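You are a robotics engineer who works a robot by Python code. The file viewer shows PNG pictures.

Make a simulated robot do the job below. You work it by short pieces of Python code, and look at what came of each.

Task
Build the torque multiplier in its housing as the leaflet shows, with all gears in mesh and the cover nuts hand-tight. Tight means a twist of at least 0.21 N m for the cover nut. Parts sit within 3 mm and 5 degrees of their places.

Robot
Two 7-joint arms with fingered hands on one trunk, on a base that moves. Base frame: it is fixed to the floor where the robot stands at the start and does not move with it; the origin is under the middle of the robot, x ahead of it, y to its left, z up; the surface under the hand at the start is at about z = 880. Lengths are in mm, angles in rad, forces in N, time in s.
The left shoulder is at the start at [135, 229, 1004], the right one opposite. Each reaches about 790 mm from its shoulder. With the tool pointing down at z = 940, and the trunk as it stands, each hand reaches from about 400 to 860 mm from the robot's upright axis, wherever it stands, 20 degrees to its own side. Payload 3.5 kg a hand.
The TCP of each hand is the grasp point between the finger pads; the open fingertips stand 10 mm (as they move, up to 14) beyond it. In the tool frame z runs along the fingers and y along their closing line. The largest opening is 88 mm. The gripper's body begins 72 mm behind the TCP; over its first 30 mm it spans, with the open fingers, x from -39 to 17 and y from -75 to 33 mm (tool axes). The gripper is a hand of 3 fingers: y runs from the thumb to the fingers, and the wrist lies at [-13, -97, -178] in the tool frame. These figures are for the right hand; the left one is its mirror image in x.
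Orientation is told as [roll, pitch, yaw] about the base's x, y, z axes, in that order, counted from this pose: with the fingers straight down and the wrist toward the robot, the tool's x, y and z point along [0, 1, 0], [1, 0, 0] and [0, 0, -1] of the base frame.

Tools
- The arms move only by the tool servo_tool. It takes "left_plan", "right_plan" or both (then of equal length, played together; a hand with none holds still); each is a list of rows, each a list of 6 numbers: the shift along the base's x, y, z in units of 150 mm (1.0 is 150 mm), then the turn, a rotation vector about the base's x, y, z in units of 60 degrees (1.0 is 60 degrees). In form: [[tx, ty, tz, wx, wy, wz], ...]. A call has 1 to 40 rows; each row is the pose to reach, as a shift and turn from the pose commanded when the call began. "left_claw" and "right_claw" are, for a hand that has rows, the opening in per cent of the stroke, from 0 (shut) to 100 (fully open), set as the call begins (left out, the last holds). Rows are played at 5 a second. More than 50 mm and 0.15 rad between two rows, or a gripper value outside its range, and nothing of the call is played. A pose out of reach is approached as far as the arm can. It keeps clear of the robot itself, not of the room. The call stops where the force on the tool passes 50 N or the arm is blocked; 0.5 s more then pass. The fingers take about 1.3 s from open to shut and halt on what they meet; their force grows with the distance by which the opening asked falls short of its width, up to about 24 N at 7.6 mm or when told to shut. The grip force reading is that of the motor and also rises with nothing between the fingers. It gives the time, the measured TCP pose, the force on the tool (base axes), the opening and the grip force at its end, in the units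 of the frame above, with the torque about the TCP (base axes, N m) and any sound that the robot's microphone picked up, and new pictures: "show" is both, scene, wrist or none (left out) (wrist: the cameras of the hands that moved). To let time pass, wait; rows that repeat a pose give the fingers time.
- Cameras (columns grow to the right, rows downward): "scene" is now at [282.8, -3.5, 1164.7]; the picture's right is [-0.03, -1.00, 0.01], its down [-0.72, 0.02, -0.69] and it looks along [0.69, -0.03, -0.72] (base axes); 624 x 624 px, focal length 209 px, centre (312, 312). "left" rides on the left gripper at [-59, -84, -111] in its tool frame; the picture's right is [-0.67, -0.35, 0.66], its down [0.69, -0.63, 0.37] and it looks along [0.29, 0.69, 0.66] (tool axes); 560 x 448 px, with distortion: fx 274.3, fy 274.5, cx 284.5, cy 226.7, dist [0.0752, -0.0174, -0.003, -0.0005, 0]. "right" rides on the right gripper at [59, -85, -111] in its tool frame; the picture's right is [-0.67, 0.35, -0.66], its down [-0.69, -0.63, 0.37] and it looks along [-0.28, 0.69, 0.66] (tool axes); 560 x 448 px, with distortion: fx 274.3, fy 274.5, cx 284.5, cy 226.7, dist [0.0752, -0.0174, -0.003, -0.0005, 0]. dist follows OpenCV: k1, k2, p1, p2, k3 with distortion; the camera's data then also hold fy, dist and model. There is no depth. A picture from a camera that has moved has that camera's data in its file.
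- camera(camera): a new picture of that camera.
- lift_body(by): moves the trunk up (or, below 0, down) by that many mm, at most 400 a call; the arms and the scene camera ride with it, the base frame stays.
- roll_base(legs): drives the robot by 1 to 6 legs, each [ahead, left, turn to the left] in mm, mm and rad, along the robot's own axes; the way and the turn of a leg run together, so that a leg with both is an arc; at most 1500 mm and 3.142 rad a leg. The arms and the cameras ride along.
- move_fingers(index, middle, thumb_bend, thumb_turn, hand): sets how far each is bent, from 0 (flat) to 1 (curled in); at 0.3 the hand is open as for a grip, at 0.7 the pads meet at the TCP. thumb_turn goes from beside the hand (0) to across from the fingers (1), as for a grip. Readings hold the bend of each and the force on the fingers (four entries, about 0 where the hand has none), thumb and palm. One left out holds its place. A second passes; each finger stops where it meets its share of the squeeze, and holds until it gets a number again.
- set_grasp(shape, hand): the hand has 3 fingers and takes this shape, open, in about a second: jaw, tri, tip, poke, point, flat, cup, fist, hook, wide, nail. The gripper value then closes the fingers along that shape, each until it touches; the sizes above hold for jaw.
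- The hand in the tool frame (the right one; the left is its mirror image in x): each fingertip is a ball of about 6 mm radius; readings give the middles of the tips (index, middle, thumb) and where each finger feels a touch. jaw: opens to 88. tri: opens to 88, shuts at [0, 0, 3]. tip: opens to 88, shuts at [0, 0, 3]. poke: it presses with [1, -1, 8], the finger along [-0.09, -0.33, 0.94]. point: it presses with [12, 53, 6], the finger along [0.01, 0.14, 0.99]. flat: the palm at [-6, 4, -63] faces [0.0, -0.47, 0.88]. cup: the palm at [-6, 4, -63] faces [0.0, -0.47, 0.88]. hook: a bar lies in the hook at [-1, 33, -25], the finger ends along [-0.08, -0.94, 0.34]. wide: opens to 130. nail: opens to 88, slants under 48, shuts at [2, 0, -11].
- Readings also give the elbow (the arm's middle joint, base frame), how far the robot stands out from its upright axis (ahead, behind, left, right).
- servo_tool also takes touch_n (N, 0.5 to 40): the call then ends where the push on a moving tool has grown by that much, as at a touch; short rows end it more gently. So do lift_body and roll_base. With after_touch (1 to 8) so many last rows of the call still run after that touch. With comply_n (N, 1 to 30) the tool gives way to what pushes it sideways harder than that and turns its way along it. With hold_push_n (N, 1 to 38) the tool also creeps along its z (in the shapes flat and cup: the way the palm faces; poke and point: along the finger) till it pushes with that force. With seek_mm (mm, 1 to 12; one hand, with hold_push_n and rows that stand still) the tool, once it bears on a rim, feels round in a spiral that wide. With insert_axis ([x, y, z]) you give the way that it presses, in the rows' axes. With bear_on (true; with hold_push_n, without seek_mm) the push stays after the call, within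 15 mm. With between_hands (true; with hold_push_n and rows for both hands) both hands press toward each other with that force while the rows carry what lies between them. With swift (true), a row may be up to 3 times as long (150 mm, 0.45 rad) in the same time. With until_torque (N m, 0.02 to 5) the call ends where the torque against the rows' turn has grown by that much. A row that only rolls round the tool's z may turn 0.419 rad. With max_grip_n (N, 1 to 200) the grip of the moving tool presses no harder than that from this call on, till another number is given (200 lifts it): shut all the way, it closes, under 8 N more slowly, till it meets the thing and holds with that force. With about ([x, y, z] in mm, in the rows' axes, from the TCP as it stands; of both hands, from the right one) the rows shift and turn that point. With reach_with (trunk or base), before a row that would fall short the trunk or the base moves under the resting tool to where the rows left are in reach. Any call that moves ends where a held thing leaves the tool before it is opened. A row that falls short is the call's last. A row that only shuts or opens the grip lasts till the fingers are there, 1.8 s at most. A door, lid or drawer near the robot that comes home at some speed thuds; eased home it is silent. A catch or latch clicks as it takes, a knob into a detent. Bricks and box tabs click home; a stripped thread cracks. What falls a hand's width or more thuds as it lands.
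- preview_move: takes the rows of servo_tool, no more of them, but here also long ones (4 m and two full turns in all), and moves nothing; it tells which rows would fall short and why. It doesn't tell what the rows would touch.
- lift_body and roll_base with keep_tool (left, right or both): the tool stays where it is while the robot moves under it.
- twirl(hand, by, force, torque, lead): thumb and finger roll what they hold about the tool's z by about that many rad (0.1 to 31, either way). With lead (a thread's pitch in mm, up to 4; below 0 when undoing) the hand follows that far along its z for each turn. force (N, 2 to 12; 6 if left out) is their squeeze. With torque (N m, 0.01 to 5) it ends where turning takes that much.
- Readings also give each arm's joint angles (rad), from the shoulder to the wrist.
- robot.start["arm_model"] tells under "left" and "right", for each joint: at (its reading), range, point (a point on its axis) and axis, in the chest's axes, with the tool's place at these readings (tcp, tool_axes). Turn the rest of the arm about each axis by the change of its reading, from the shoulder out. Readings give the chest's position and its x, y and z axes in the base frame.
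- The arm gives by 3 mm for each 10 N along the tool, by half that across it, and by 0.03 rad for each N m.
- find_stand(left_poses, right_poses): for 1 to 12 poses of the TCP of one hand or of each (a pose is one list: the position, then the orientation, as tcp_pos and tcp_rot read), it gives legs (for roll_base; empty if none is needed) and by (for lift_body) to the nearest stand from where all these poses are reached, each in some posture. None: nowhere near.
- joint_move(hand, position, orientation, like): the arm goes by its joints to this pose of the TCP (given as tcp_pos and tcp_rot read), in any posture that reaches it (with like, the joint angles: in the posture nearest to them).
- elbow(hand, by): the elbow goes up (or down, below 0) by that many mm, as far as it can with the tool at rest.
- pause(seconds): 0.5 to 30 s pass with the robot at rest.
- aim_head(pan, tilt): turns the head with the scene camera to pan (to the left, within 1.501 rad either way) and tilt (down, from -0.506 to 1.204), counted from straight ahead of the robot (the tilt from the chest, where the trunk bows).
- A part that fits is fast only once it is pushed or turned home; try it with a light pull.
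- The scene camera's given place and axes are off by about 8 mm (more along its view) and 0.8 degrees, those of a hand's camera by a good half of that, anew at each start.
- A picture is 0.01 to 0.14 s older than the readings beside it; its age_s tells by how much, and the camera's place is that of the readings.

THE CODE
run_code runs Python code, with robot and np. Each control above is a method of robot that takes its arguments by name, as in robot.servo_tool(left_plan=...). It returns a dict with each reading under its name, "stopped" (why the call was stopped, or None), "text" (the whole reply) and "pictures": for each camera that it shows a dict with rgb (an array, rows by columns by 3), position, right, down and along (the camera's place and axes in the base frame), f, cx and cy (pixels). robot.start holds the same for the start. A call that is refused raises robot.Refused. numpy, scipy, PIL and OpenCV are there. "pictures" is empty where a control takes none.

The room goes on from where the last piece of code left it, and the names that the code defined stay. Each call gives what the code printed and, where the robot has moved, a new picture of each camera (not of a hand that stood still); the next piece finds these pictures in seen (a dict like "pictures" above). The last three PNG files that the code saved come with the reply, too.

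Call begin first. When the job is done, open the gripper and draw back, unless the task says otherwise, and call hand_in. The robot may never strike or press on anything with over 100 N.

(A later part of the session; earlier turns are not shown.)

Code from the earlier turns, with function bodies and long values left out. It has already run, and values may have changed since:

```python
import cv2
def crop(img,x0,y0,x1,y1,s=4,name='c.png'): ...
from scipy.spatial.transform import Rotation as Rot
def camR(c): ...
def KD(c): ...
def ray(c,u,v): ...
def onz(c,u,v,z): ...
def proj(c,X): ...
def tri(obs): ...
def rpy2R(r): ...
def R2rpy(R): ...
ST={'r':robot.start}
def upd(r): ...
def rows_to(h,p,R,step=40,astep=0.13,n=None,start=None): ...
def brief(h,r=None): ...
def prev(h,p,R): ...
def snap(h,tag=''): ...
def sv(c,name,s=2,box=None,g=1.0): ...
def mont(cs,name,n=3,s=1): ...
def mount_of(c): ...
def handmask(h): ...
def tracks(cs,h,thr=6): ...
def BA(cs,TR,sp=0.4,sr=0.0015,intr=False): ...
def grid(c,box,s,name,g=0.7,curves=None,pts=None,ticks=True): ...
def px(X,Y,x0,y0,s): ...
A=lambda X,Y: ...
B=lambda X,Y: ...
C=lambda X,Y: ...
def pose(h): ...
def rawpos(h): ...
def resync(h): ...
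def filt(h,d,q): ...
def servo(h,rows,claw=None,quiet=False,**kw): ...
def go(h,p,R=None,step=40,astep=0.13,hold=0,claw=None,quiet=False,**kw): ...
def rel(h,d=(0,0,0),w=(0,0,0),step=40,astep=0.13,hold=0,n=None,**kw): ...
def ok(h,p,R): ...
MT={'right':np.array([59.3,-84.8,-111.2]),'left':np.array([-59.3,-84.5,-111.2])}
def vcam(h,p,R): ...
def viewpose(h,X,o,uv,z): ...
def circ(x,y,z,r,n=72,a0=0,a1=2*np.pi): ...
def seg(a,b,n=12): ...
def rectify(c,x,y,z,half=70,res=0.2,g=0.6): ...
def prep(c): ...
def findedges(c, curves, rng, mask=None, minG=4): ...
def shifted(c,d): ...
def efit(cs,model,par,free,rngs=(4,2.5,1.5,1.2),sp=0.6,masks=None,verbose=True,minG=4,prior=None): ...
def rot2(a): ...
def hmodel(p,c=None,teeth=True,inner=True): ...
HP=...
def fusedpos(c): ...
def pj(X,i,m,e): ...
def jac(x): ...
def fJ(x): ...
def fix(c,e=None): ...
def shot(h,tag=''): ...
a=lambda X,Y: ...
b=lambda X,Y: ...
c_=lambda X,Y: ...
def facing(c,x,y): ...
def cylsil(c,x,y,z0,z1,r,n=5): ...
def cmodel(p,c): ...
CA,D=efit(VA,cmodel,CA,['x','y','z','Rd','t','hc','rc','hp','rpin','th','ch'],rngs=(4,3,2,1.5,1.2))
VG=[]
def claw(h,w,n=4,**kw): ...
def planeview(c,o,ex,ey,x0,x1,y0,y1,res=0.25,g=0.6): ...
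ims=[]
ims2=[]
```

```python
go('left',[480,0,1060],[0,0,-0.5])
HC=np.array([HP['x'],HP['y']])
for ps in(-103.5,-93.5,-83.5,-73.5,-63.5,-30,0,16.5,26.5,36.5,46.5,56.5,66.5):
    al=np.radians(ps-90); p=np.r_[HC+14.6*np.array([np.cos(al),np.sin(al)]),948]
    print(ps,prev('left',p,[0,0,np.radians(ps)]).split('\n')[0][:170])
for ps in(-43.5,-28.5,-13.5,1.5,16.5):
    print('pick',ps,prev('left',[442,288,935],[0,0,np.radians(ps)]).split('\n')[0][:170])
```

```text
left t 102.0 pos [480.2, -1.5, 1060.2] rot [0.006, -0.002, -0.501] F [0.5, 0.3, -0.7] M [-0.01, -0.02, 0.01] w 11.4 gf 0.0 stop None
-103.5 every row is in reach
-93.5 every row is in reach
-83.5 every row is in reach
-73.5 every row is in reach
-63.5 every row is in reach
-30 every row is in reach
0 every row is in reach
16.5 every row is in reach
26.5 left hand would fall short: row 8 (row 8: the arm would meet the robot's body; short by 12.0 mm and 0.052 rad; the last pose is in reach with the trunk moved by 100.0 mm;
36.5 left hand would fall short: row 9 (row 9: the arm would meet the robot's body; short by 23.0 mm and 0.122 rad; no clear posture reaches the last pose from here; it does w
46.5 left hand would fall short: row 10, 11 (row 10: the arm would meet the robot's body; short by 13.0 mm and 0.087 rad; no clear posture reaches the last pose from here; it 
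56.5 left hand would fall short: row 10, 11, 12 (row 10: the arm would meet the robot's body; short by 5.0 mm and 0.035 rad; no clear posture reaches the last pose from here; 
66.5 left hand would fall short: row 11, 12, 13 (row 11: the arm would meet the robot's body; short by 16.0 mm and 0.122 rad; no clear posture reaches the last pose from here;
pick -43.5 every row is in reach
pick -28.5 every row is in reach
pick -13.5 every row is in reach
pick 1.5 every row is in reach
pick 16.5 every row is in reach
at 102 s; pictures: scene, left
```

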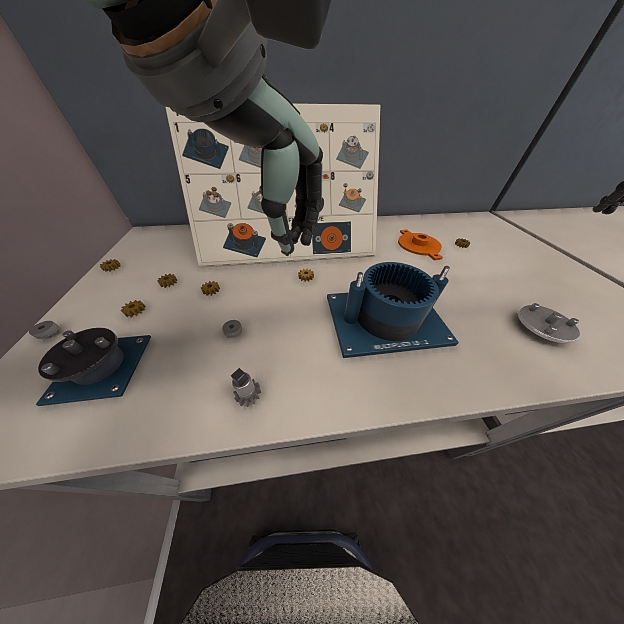

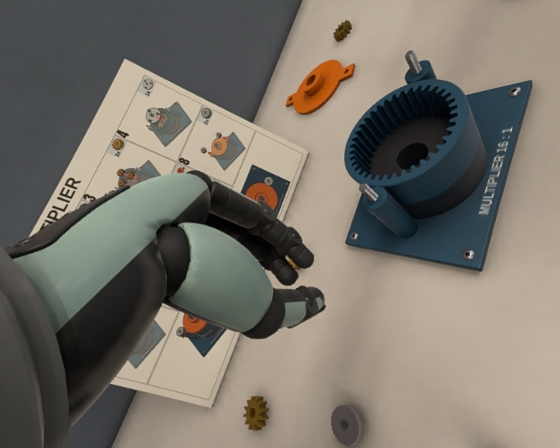

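```python
def tcp_of(c):
    raw=c['raw']; R=raw['tcp'][1]; return np.array(raw['position'] if 'fused' in raw else fusedpos(raw))-R@MT[c['hand']]
def tips(h):
    return np.array(ST['r'][h+'_fingertips'])
def ball(c,X,r=6):
    d=np.array(X)-c['position']; d/=np.linalg.norm(d); u=np.cross(d,[0,0,1.]);u/=np.linalg.norm(u);v=np.cross(d,u); a=np.linspace(0,2*np.pi,25)
    return X+r*(np.cos(a)[:,None]*u+np.sin(a)[:,None]*v)
def tipballs(c):
    h=c['hand']; R=c['raw']['tcp'][1]; return [ball(c,tcp_of(c)+R@t) for t in tips(h)]
claw('left',27,4)
yA=np.radians(-28.5)
go('left',[442,288,1010],[0,0,yA]); go('left',[442,288,962],[0,0,yA],hold=2)
c=shot('left'); p,_=efit([c],cmodel,CA,['x','y','z','th'],rngs=(4,2.5,1.5),sp=0,masks=[handmask('left')])
print(tcp_of(c),tips('left'))
grid(c,(240,190,440,380),5,'a.png',0.6,cmodel(p,c)+tipballs(c))
```

```text
left t 106.1 pos [442.2, 287.6, 1010.9] rot [-0.003, 0.005, -0.498] F [-0.9, -0.1, -0.2] M [0.0, 0.0, -0.01] w 27.7 gf 0.0 stop None
left t 107.0 pos [442.3, 288.3, 962.9] rot [-0.001, -0.001, -0.498] F [-0.6, 0.2, -0.5] M [-0.01, -0.03, -0.01] w 27.7 gf 0.0 stop None
{'x': 441.208, 'y': 287.703, 'z': 923.931, 'th': -1.289} med 0.216 n [159]
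[441.25 288.08 962.63] [[ -6.6  20.2   3.1]
 [  7.1  19.3   2.7]
 [ -0.1 -20.7   1.7]]
at 107 s; pictures: scene, left, a.png
```

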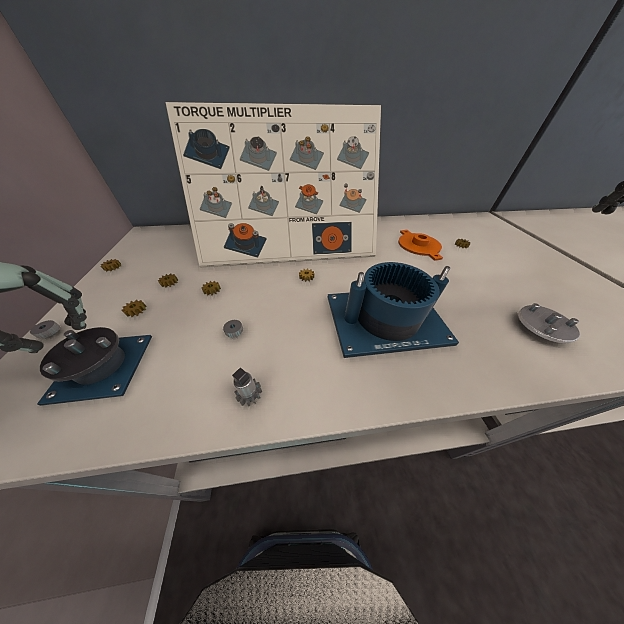

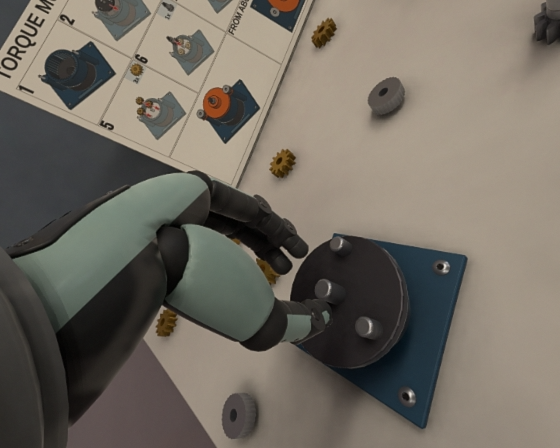

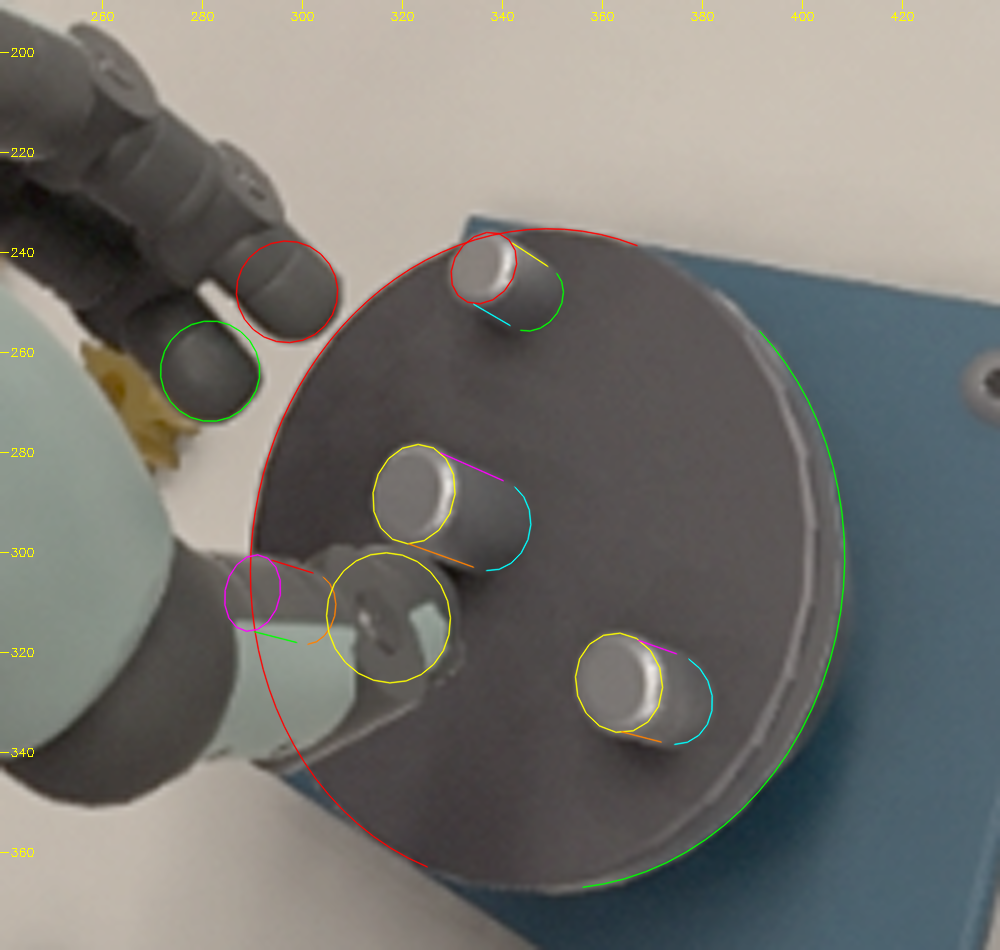

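```python
def fing(h):
    r=ST['r']; print('  tips',r[h+'_fingertips'],'ff',r[h+'_finger forces'],'w',r[h+'_gripper_width'],'gf',r[h+'_gripper_force'],'meanF',r.get(h+'_mean force'))
R=pose('left')[1]; t=tcp_of(c); tgt=np.array([p['x'],p['y'],p['z']+12.0])-0.8*R[:,1]
rel('left',tgt-t,step=8,touch_n=4,hold=1)
r=claw('left',0,7); brief('left'); fing('left'); print(r['text'][-400:])
c1=shot('left')
r=rel('left',[0,0,10],step=4,hold=4); fing('left')
c2=shot('left')
mont([grid(k,(220,190,420,380),4,None,0.6,tipballs(k)) for k in(c1,c2)],'m.png',2)
```

```text
left t 108.8 pos [441.3, 289.4, 935.4] rot [-0.001, -0.001, -0.498] F [0.9, 0.0, 0.5] M [0.0, 0.01, -0.02] w 27.0 gf 0.1 stop None
left t 111.1 pos [440.9, 289.2, 934.9] rot [-0.002, -0.001, -0.498] F [-0.2, -0.2, -0.2] M [-0.01, -0.05, -0.02] w 5.1 gf 17.2 stop None
  tips [[-7.3, 8.0, 2.8], [8.0, 8.2, 2.9], [-0.1, -7.1, 2.2]] ff [9.2, 6.8, 0.2, 0.1, 14.6, 0.0] w 5.1 gf 17.2 meanF [-0.08, -0.42, 0.29]
5, 1.677, -3.018]
right_elbow: [203.1, -497.1, 1118.9]
left joints allow a turn about the tool's z of: [0.873, -1.396]
trunk travel left (down, up): [-80.0, 375.0]
robot x, y, heading: [-2.3, -1.5, 0.002]
stands out: [622.0, 244.0, 598.0, 568.0]
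chest position: [82.9, -0.6, 983.1]
chest axes: [[0.9311, 0.0001, -0.3647], [0.0, 1.0, 0.0002], [0.3647, -0.0001, 0.9311]]
head pan, tilt: [-0.037, 0.435]
left t 112.9 pos [439.7, 291.1, 947.1] rot [-0.002, -0.001, -0.498] F [-2.6, 1.4, 1.2] M [0.05, 0.0, -0.02] w 0.1 gf 22.5 stop stopped in row 7 (left hand): the held thing left the tool; the commanded pose is now the measured one
  tips [[-6.4, -0.4, 3.8], [8.0, -0.7, 0.3], [-0.6, 2.4, -1.4]] ff [0.0, 0.0, 0.1, 0.0, 0.0, 0.1] w 0.1 gf 22.5 meanF [-0.34, 1.65, -2.16]
at 113 s; pictures: scene, left, m.png
```

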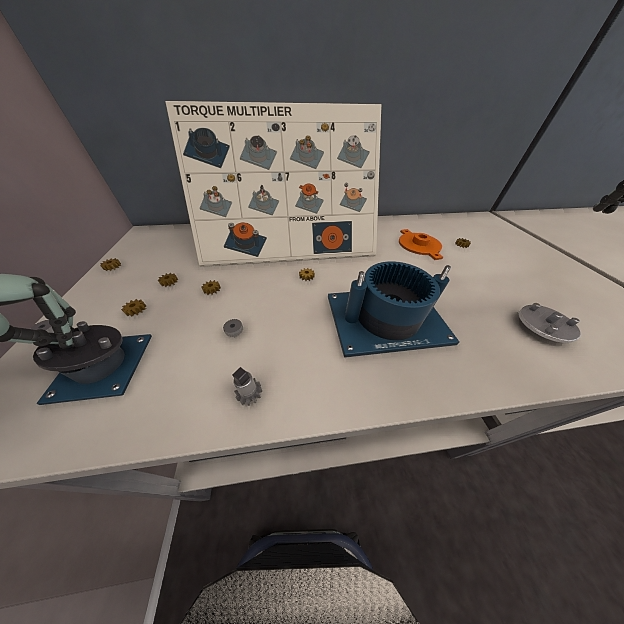

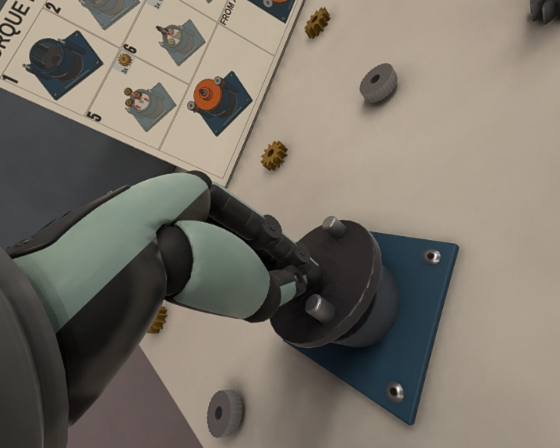

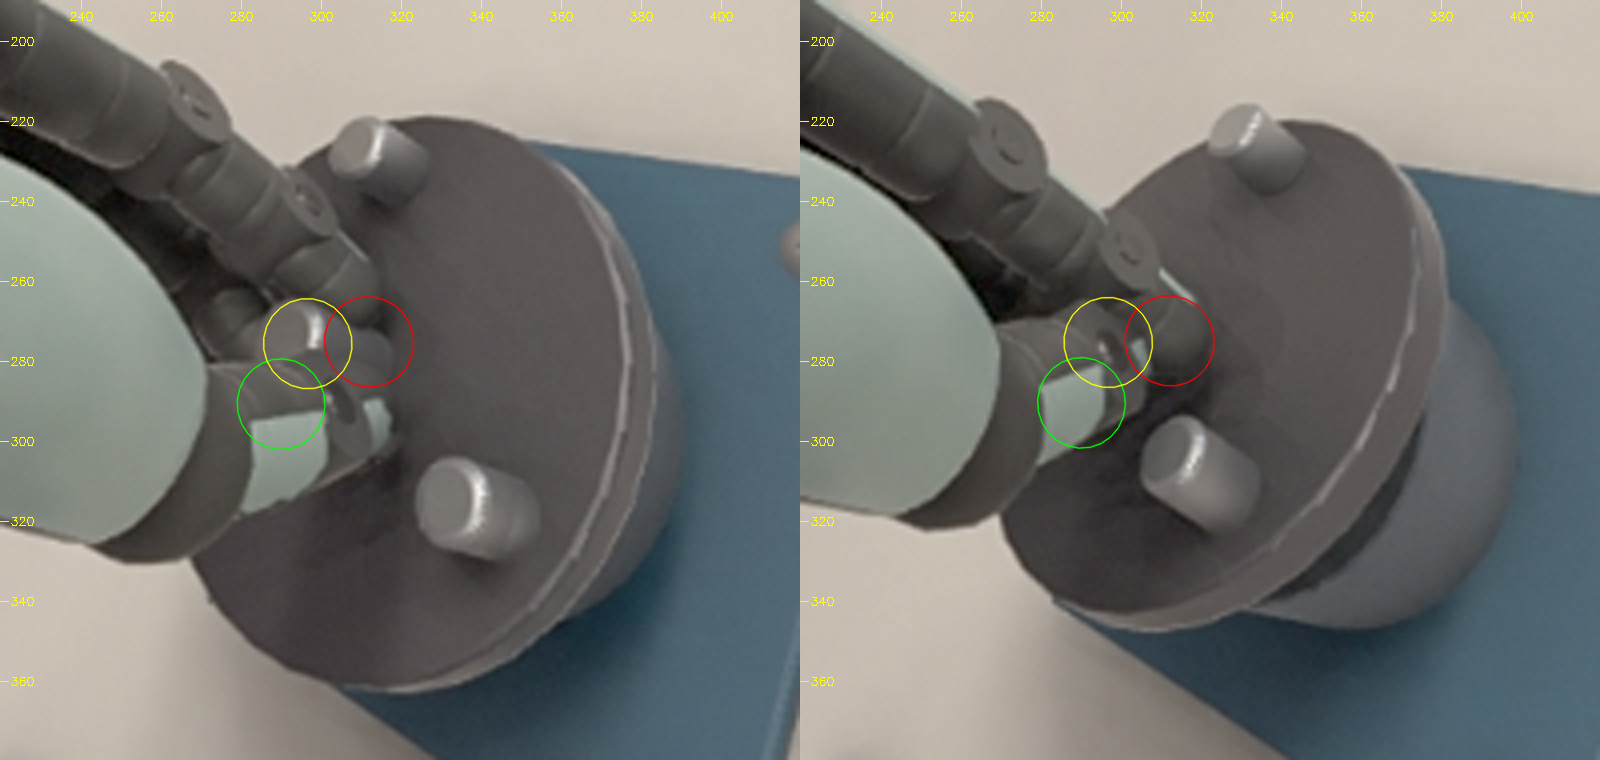

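```python
r=upd(robot.pause(seconds=1)); brief('left'); fing('left'); print([l for l in r['text'].split('\n') if 'sound' in l or 'heard' in l])
c3=shot('left'); s=snap('scene')
grid(c3,(220,190,440,380),5,'a.png',0.6,tipballs(c3)); grid(s,(0,270,170,420),6,'b.png',0.6)
```

```text
left t 113.9 pos [440.9, 288.8, 948.6] rot [-0.001, -0.003, -0.498] F [-2.9, 3.3, 3.6] M [-0.01, -0.01, 0.0] w 0.1 gf 24.6 stop None
  tips [[-5.5, -1.3, 1.9], [7.8, -5.7, -2.4], [-0.2, 5.1, -1.2]] ff [0.0, 0.0, 0.1, 0.0, 0.0, 0.0] w 0.1 gf 24.6 meanF [-2.91, 2.52, 1.87]
[]
at 114 s; pictures: scene, a.png, b.png
```

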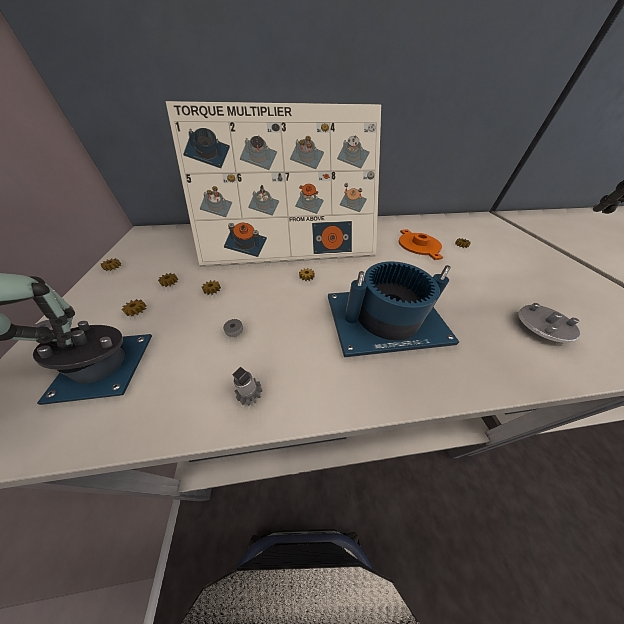

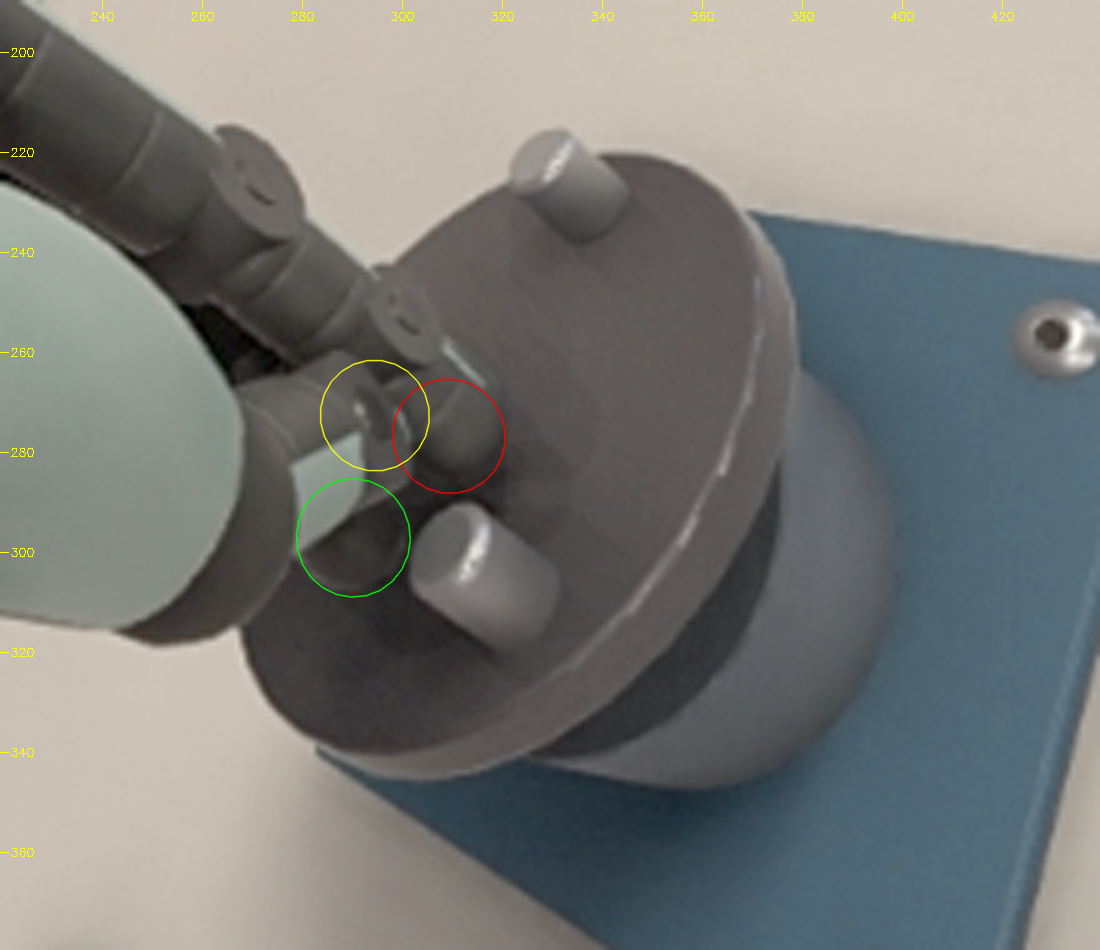

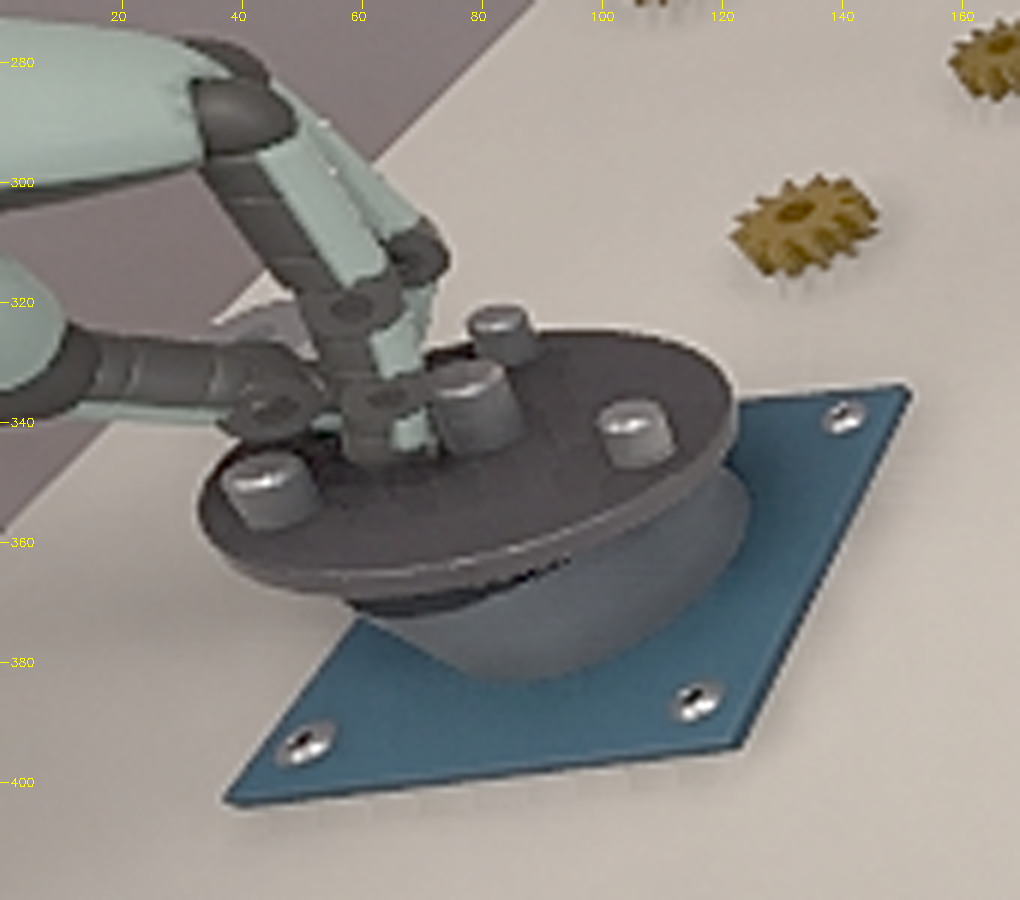

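```python
R=pose('left')[1]
r=rel('left',np.array([0,0,6])-4*R[:,1],n=6,hold=3); fing('left'); s1=snap('scene')
r=rel('left',np.array([0,0,8])-2*R[:,1],n=6,hold=3); fing('left'); s2=snap('scene')
mont([grid(s,(0,270,170,420),4,None,0.6) for s in(s1,s2)],'m.png',2)
```

```text
left t 115.7 pos [438.4, 289.7, 953.6] rot [-0.001, -0.001, -0.498] F [0.5, -0.1, -0.2] M [-0.02, 0.03, 0.02] w 0.1 gf 24.1 stop None
  tips [[-7.5, -1.4, 3.5], [8.0, -3.8, -1.6], [0.2, 7.2, -1.9]] ff [0.1, 0.1, 0.0, 0.0, 0.1, 0.0] w 0.1 gf 24.1 meanF [0.23, 0.05, -0.04]
left t 117.6 pos [435.7, 291.8, 959.8] rot [-0.001, -0.001, -0.498] F [-0.9, -0.6, -0.1] M [0.01, 0.0, 0.01] w 0.1 gf 23.9 stop None
  tips [[-7.5, -1.4, 3.5], [7.8, -5.3, -2.4], [0.2, 7.2, -1.9]] ff [0.0, 0.0, 0.1, 0.0, 0.0, 0.0] w 0.1 gf 23.9 meanF [0.09, -0.16, -0.14]
at 118 s; pictures: scene, left, m.png
```

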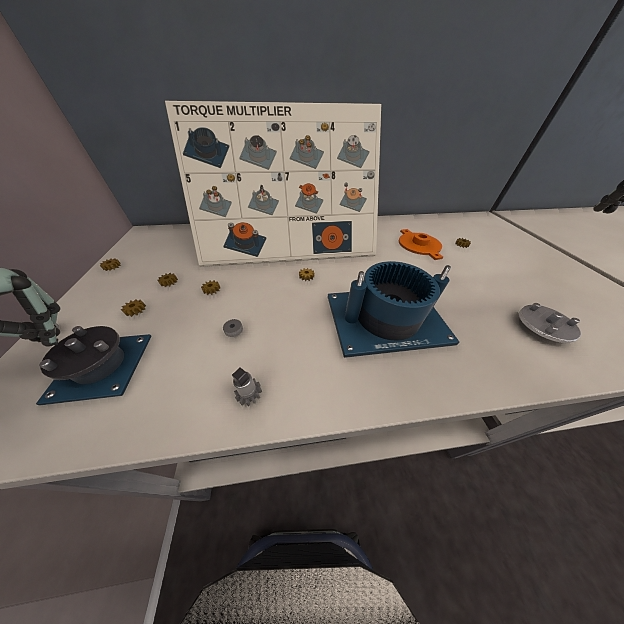

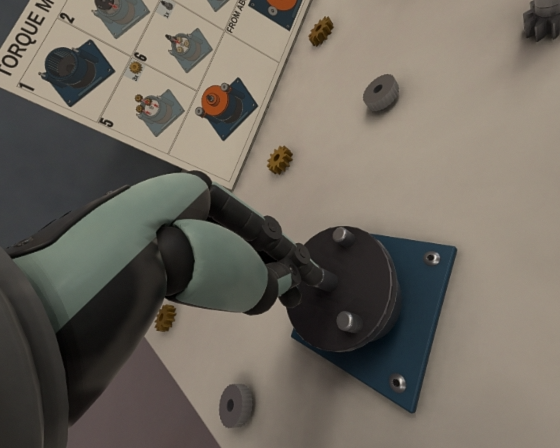

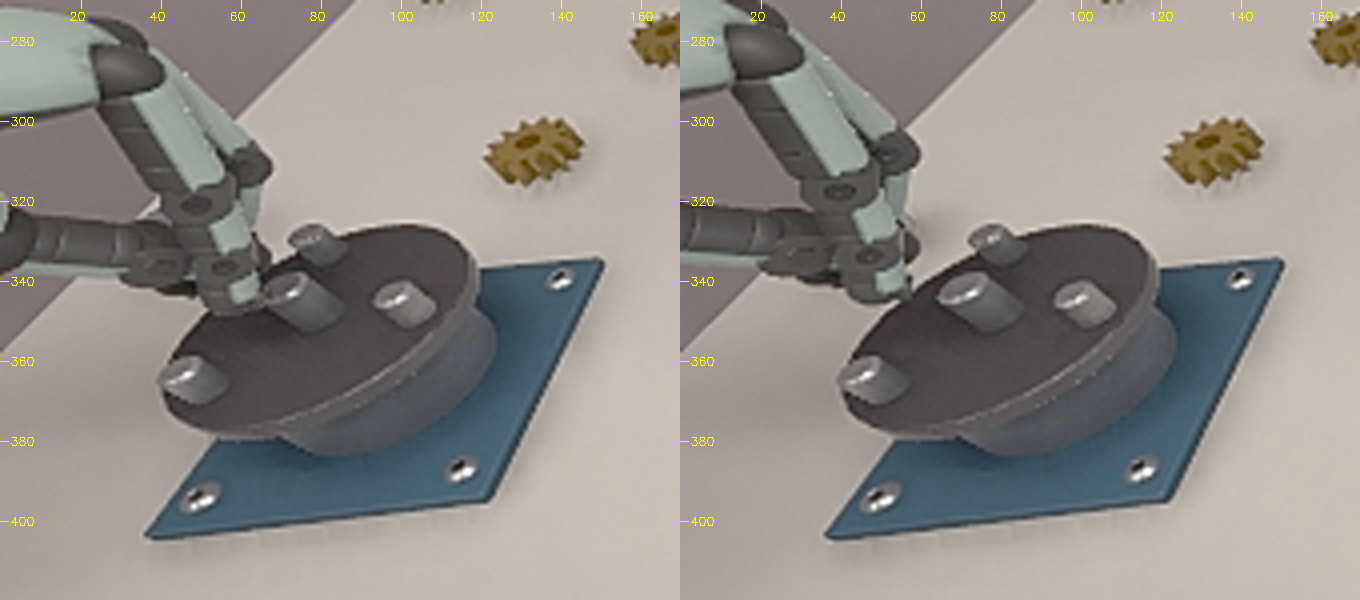

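```python
rel('left',[0,0,12],step=6,quiet=True); claw('left',27,7); fing('left')
go('left',[442,288,962],[0,0,yA],hold=2)
c=shot('left')
best=None
for dth in(-0.2,-0.1,0,0.1,0.2):
    q=dict(CA,th=CA['th']+dth); E=findedges(c,cmodel(q,c),2,handmask('left')); sc=E[:,5].sum()
    if best is None or sc>best[0]: best=(sc,q)
p,_=efit([c],cmodel,best[1],['x','y','z','th'],rngs=(6,4,2.5,1.5),sp=0,masks=[handmask('left')])
print(tcp_of(c),tips('left'))
grid(c,(240,190,440,380),5,'a.png',0.6,cmodel(p,c)+tipballs(c))
```

```text
tips [[-7.3, 19.3, 4.1], [7.3, 20.2, 3.0], [-0.4, -21.4, 2.5]] ff [0.0, 0.0, 0.1, 0.1, 0.0, 0.1] w 27.7 gf 0.1 meanF [0.07, -0.11, -0.13]
left t 121.5 pos [441.0, 289.2, 963.3] rot [-0.002, -0.001, -0.498] F [-0.2, 1.3, 0.3] M [-0.02, 0.01, 0.0] w 27.7 gf 0.0 stop None
{'x': 443.647, 'y': 286.375, 'z': 923.608, 'th': -1.548} med 0.304 n [165]
[441.95 289.24 962.63] [[ -7.3  19.3   4.1]
 [  7.3  20.2   3. ]
 [ -0.4 -21.4   2.5]]
at 122 s; pictures: scene, left, a.png
```

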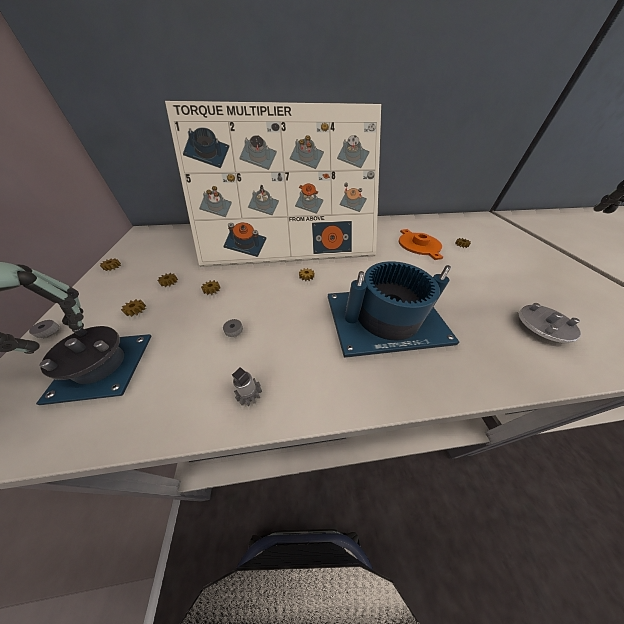

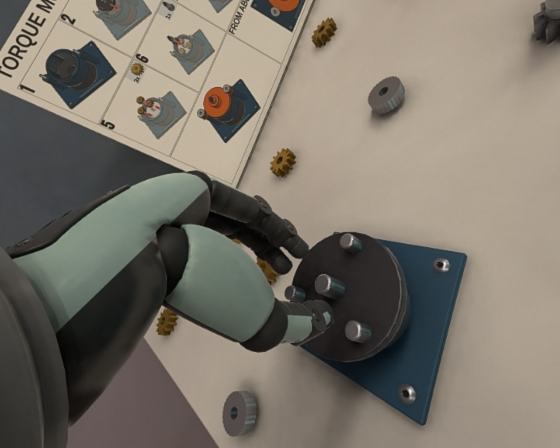

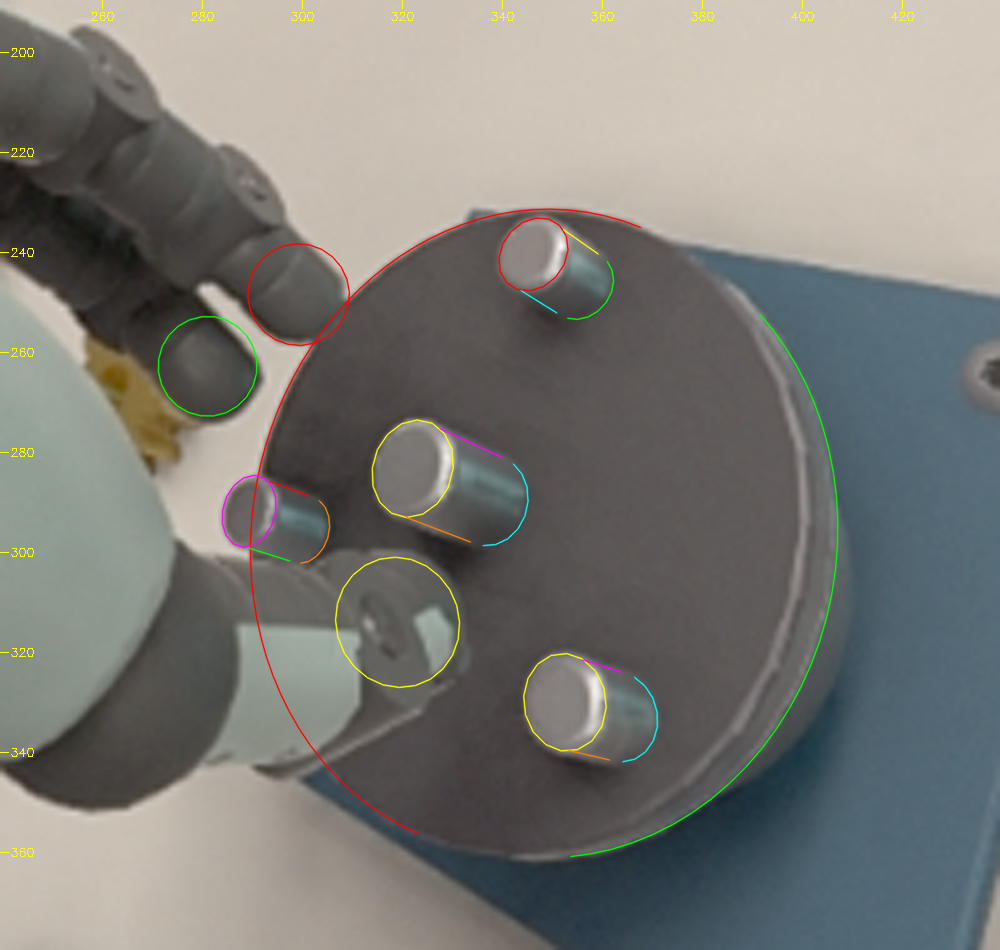

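```python
yA=np.radians(-43.7)
R=rpy2R([0,0,yA]); t=tcp_of(c); tgt=np.array([p['x'],p['y'],p['z']+12.0])-0.8*R[:,1]
d=tgt-t
rel('left',[d[0],d[1],0],Rot.from_matrix(R@pose('left')[1].T).as_rotvec(),hold=1)
rel('left',[0,0,d[2]],step=8,touch_n=4,hold=1)
r=claw('left',4.5,8,max_grip_n=9); brief('left'); fing('left')
for i in range(3):
    upd(robot.pause(seconds=1.0)); fing('left')
c1=shot('left'); grid(c1,(220,190,420,380),4,'a.png',0.6,tipballs(c1))
```

```text
left t 122.5 pos [442.7, 286.7, 962.8] rot [0.005, -0.005, -0.758] F [0.5, -0.7, 1.1] M [0.02, -0.03, 0.0] w 27.7 gf 0.1 stop None
left t 124.2 pos [442.9, 286.3, 935.3] rot [0.005, -0.003, -0.758] F [1.8, -0.3, 1.2] M [0.0, 0.06, -0.01] w 25.9 gf 0.1 stop None
left t 127.1 pos [441.8, 286.5, 934.3] rot [0.005, -0.005, -0.755] F [-0.1, -0.1, 0.3] M [-0.03, 0.02, -0.01] w 4.6 gf 1.6 stop None
  tips [[-8.2, 6.7, 3.5], [8.2, 8.3, 2.4], [0.3, -10.5, 2.8]] ff [1.4, 1.1, 0.0, 0.1, 3.0, 0.0] w 4.6 gf 1.6 meanF [-0.37, 0.29, 0.16]
  tips [[-7.3, 6.5, 3.3], [8.2, 8.3, 2.4], [0.3, -10.5, 2.8]] ff [1.6, 1.9, 0.1, 0.0, 3.5, 0.0] w 5.1 gf 3.4 meanF [-0.33, -0.13, 0.13]
  tips [[-8.7, 6.8, 2.8], [8.2, 8.3, 2.4], [-0.1, -9.2, 1.8]] ff [1.6, 1.1, 0.0, 0.0, 2.5, 0.0] w 6.2 gf 5.6 meanF [-0.14, -0.11, 0.16]
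  tips [[-6.5, 6.7, 3.0], [8.2, 8.3, 2.4], [0.3, -9.7, 2.9]] ff [2.2, 2.0, 0.0, 0.0, 3.4, 0.0] w 5.0 gf 3.0 meanF [-0.56, 0.19, 0.11]
at 130 s; pictures: scene, left, a.png
```

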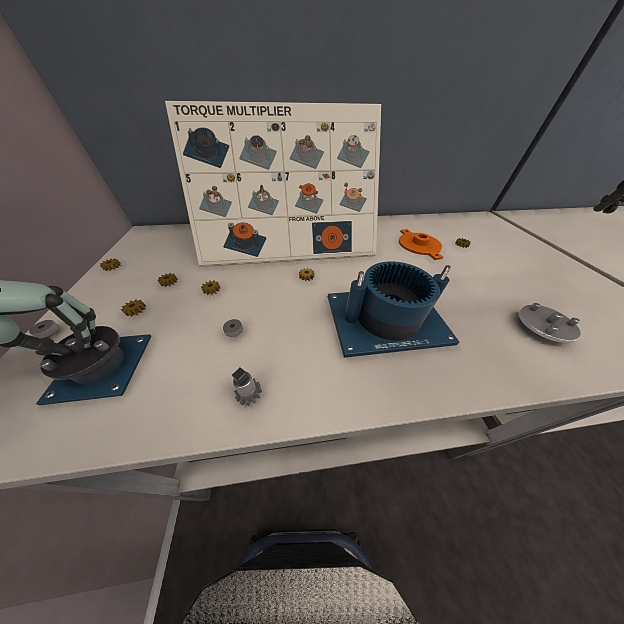

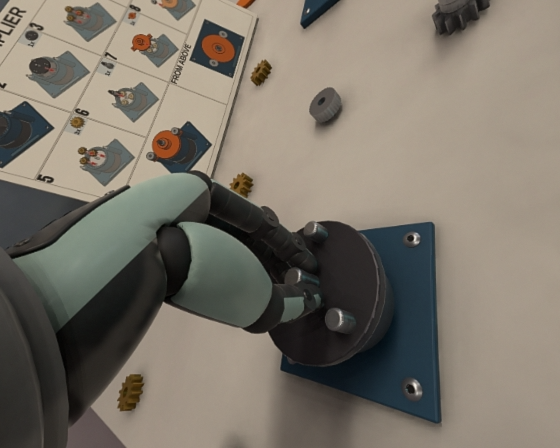

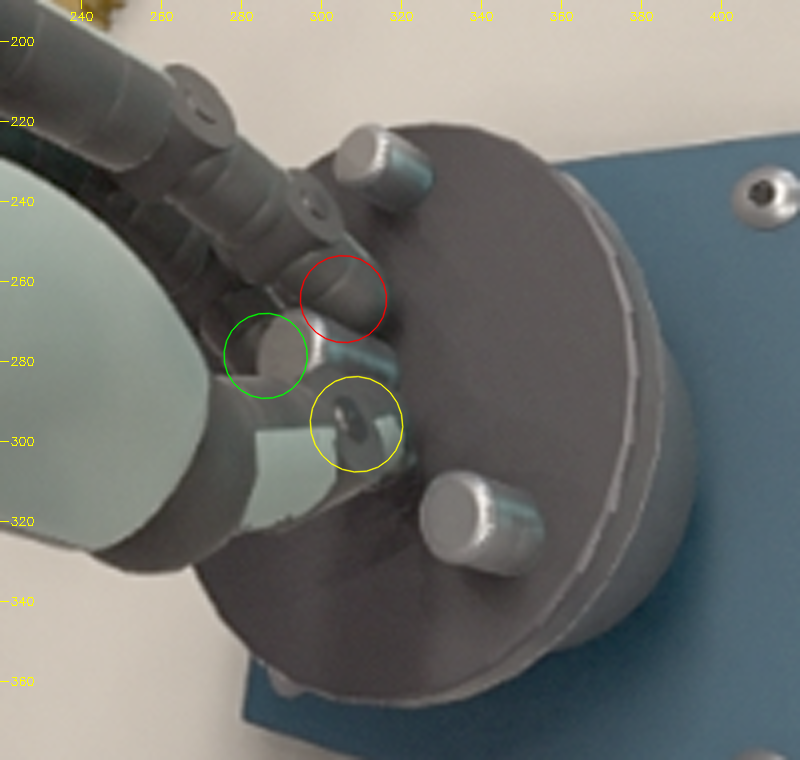

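```python
r=claw('left',2.8,10,max_grip_n=9); brief('left'); fing('left')
upd(robot.pause(seconds=1.5)); fing('left')
c1=shot('left')
r=rel('left',[0,0,5],n=5,hold=4); fing('left')
for i in range(2):
    upd(robot.pause(seconds=1.5)); fing('left')
c2=shot('left'); s=snap('scene')
mont([grid(k,(220,190,420,380),4,None,0.6) for k in(c1,c2)],'m.png',2); grid(s,(0,270,170,420),5,'b.png',0.6)
```

```text
left t 132.6 pos [441.9, 286.7, 934.2] rot [0.005, -0.005, -0.756] F [0.9, 0.9, 0.2] M [0.02, -0.01, -0.03] w 4.0 gf 5.7 stop None
  tips [[-8.1, 7.0, 3.6], [7.2, 8.1, 2.0], [0.6, -9.4, 3.1]] ff [3.1, 4.7, 0.0, 0.1, 6.8, 0.1] w 4.0 gf 5.7 meanF [-0.4, 0.51, 0.1]
  tips [[-6.6, 7.4, 3.4], [7.2, 8.1, 2.0], [0.0, -9.6, 1.5]] ff [2.8, 2.8, 0.0, 0.0, 4.7, 0.0] w 4.6 gf 4.9 meanF [-0.31, 0.2, 0.13]
left t 136.0 pos [443.0, 286.3, 938.8] rot [0.005, -0.004, -0.755] F [0.3, 0.5, -4.0] M [0.0, 0.01, 0.02] w 4.6 gf 5.4 stop None
  tips [[-7.6, 7.2, 2.9], [7.2, 8.1, 2.0], [-0.8, -10.2, 2.4]] ff [2.8, 2.4, 0.1, 0.1, 3.7, 0.1] w 4.6 gf 5.4 meanF [0.24, 0.06, -4.32]
  tips [[-7.6, 7.2, 2.9], [7.2, 8.1, 2.0], [0.2, -10.2, 2.9]] ff [2.2, 2.4, 0.0, 0.0, 3.3, 0.0] w 5.5 gf 7.1 meanF [0.09, 0.03, -4.1]
  tips [[-6.7, 6.8, 2.2], [7.5, 8.5, 3.4], [0.3, -9.1, 2.0]] ff [3.9, 3.6, 0.0, 0.0, 6.2, 0.1] w 4.8 gf 6.7 meanF [-0.18, 0.13, -3.57]
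at 139 s; pictures: scene, left, m.png, b.png
```

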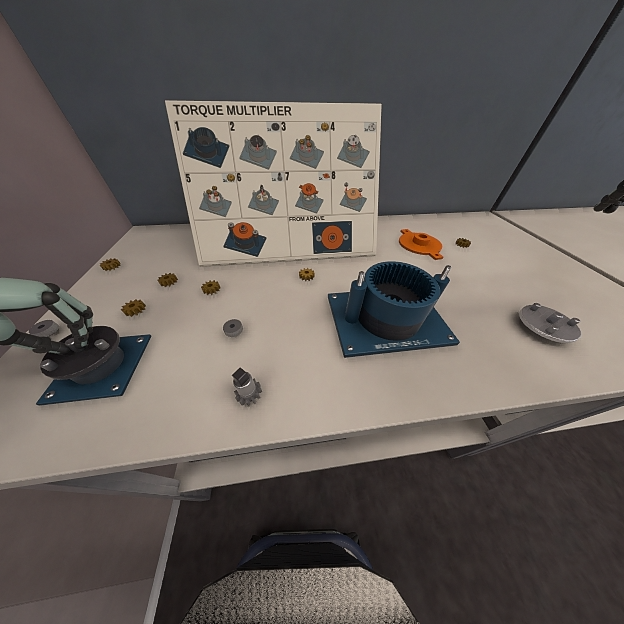

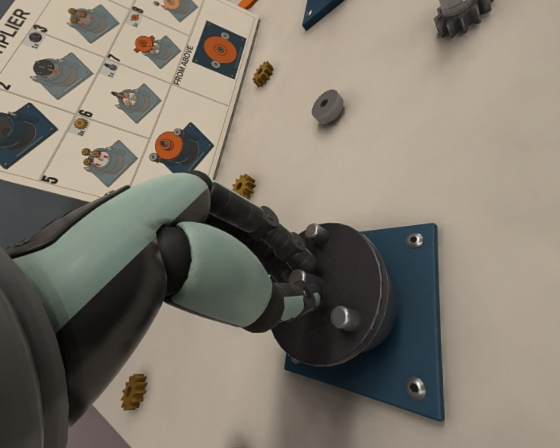

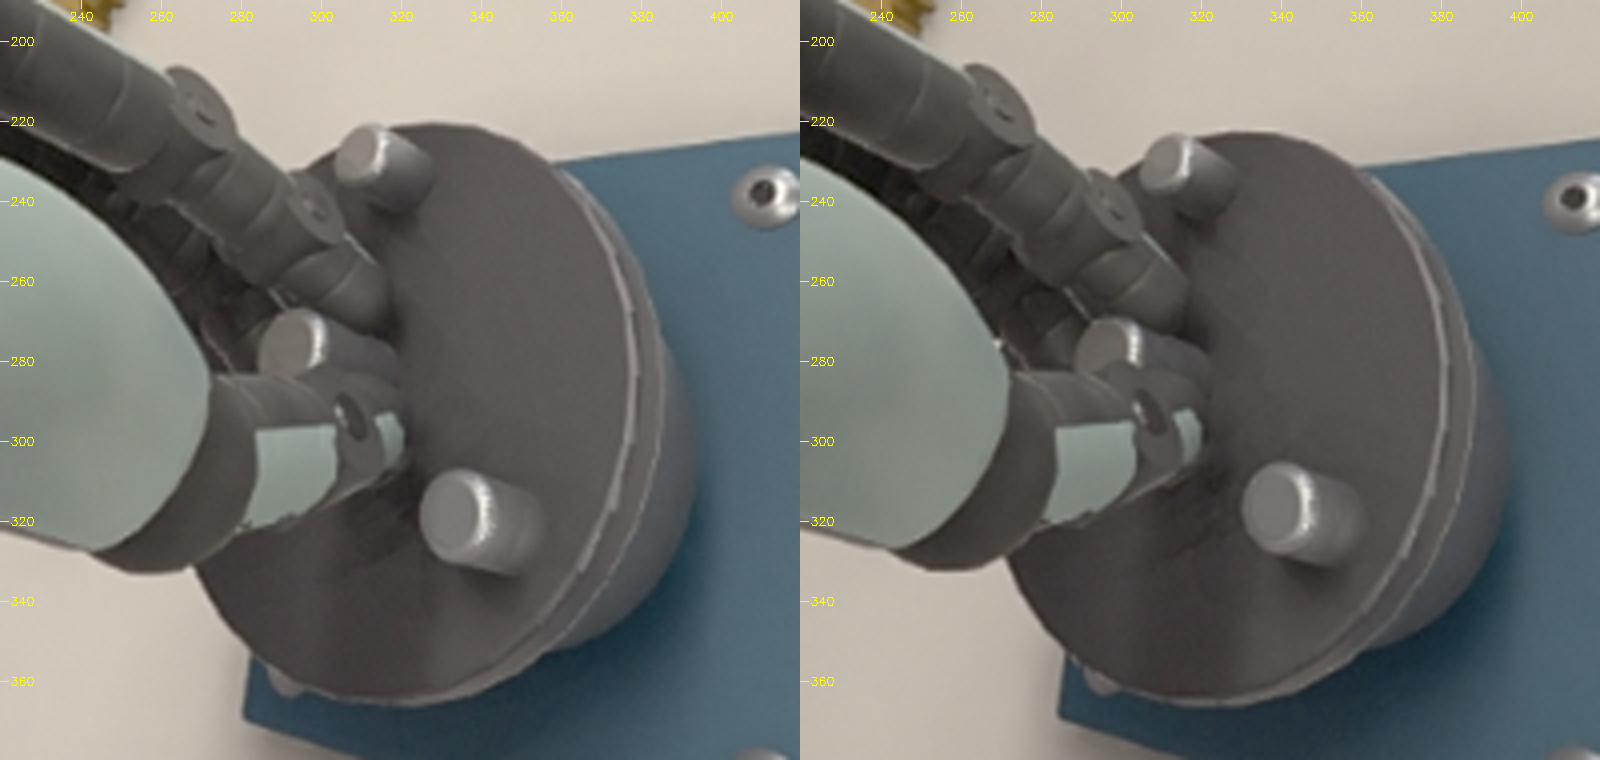

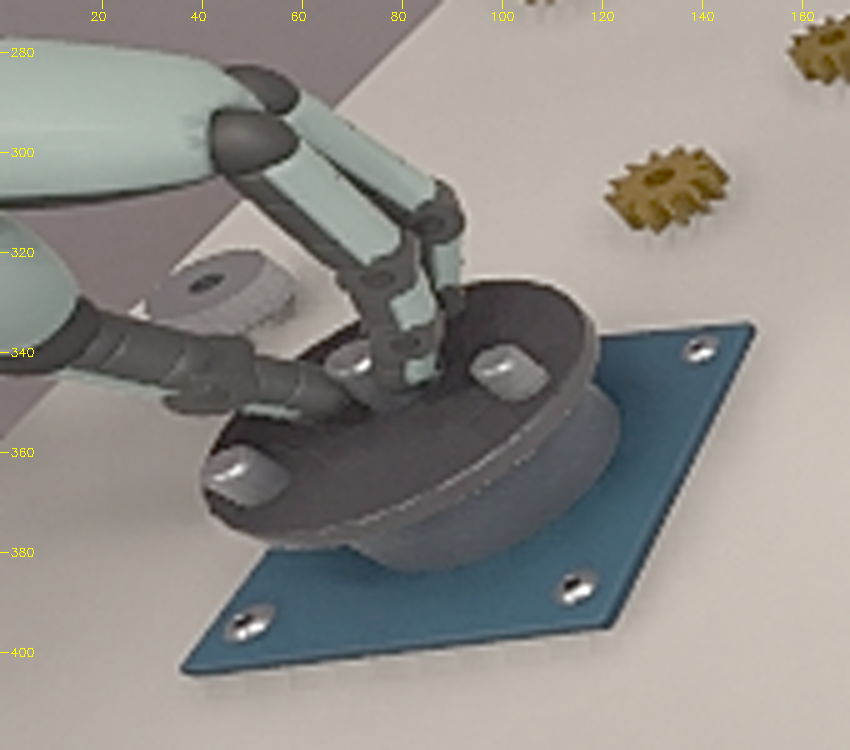

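```python
def pinchmask(h,extra=None):
    m=np.full((448,560),255,np.uint8)
    poly=np.array([(0,240),(120,180),(200,165),(275,205),(308,240),(320,265),(310,274),(323,290),(324,312),(280,328),(255,338),(170,315),(100,448),(0,448)])
    if h=='right': poly=np.c_[569-poly[:,0]-3,poly[:,1]-3]
    cv2.fillPoly(m,[poly.astype(np.int32)],0); return m
def intool(c,X):
    return c['raw']['tcp'][1].T@(np.array(X)-tcp_of(c))
def fitcar(c,q,base=None,tilt=True,rngs=(4,2.5,1.5,1.2),mask=None):
    q=dict(q); q.setdefault('tx',1e-4); q.setdefault('ty',1e-4)
    q,_=efit([c],cmodel,q,['x','y','z','th']+(['tx','ty'] if tilt else []),rngs=rngs,sp=0,masks=[pinchmask(c['hand']) if mask is None else mask])
    print('   in tool',intool(c,[q['x'],q['y'],q['z']]),'tilt deg',np.degrees([q['tx'],q['ty']]),'th',round(np.degrees(q['th']),1)); return q
q1=fitcar(c1,p); q2=fitcar(c2,q1)
for i in range(6):
    upd(robot.pause(seconds=0.5)); fing('left')
c3=shot('left'); q3=fitcar(c3,q2)
grid(c3,(220,190,420,380),4,'a.png',0.6,cmodel(q3,c3))
```

```text
{'x': 443.023, 'y': 287.347, 'z': 922.914, 'th': -1.554, 'tx': -0.003, 'ty': 0.004} med 0.221 n [116]
   in tool [-0.07  0.1  11.83] tilt deg [-0.16  0.25] th -89.0
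{'x': 442.866, 'y': 287.112, 'z': 923.86, 'th': -1.498, 'tx': -0.003, 'ty': 0.005} med 0.254 n [119]
   in tool [-0.08  0.43 15.34] tilt deg [-0.19  0.26] th -85.8
  tips [[-6.7, 6.8, 2.2], [7.5, 8.5, 3.4], [0.5, -9.7, 2.1]] ff [3.7, 3.9, 0.1, 0.1, 5.9, 0.0] w 5.5 gf 8.5 meanF [0.09, -0.25, -3.84]
  tips [[-6.7, 6.8, 2.2], [7.2, 7.6, 3.1], [0.5, -9.7, 2.1]] ff [3.8, 4.6, 0.0, 0.0, 6.1, 0.0] w 5.2 gf 7.2 meanF [0.13, 0.02, -2.79]
  tips [[-6.7, 6.8, 2.2], [7.2, 7.6, 3.1], [0.5, -9.7, 2.1]] ff [3.8, 4.7, 0.0, 0.0, 6.1, 0.0] w 5.3 gf 7.0 meanF [0.29, 0.43, -3.17]
  tips [[-6.7, 6.8, 2.2], [7.2, 7.6, 3.1], [0.5, -9.7, 2.1]] ff [3.8, 4.7, 0.1, 0.0, 6.0, 0.0] w 5.3 gf 7.0 meanF [0.25, -0.36, -3.01]
  tips [[-6.7, 6.8, 2.2], [7.2, 7.6, 3.1], [0.5, -9.7, 2.1]] ff [3.8, 4.7, 0.0, 0.0, 6.1, 0.0] w 5.3 gf 7.5 meanF [0.4, -0.06, -3.07]
  tips [[-6.7, 6.8, 2.2], [7.2, 7.6, 3.1], [0.5, -9.7, 2.1]] ff [3.8, 4.6, 0.1, 0.1, 6.1, 0.0] w 5.3 gf 7.3 meanF [0.47, 0.23, -3.08]
{'x': 442.835, 'y': 287.147, 'z': 923.881, 'th': -1.498, 'tx': -0.004, 'ty': 0.003} med 0.219 n [116]
   in tool [-0.    0.37 15.24] tilt deg [-0.23  0.2 ] th -85.8
at 142 s; pictures: scene, a.png
```

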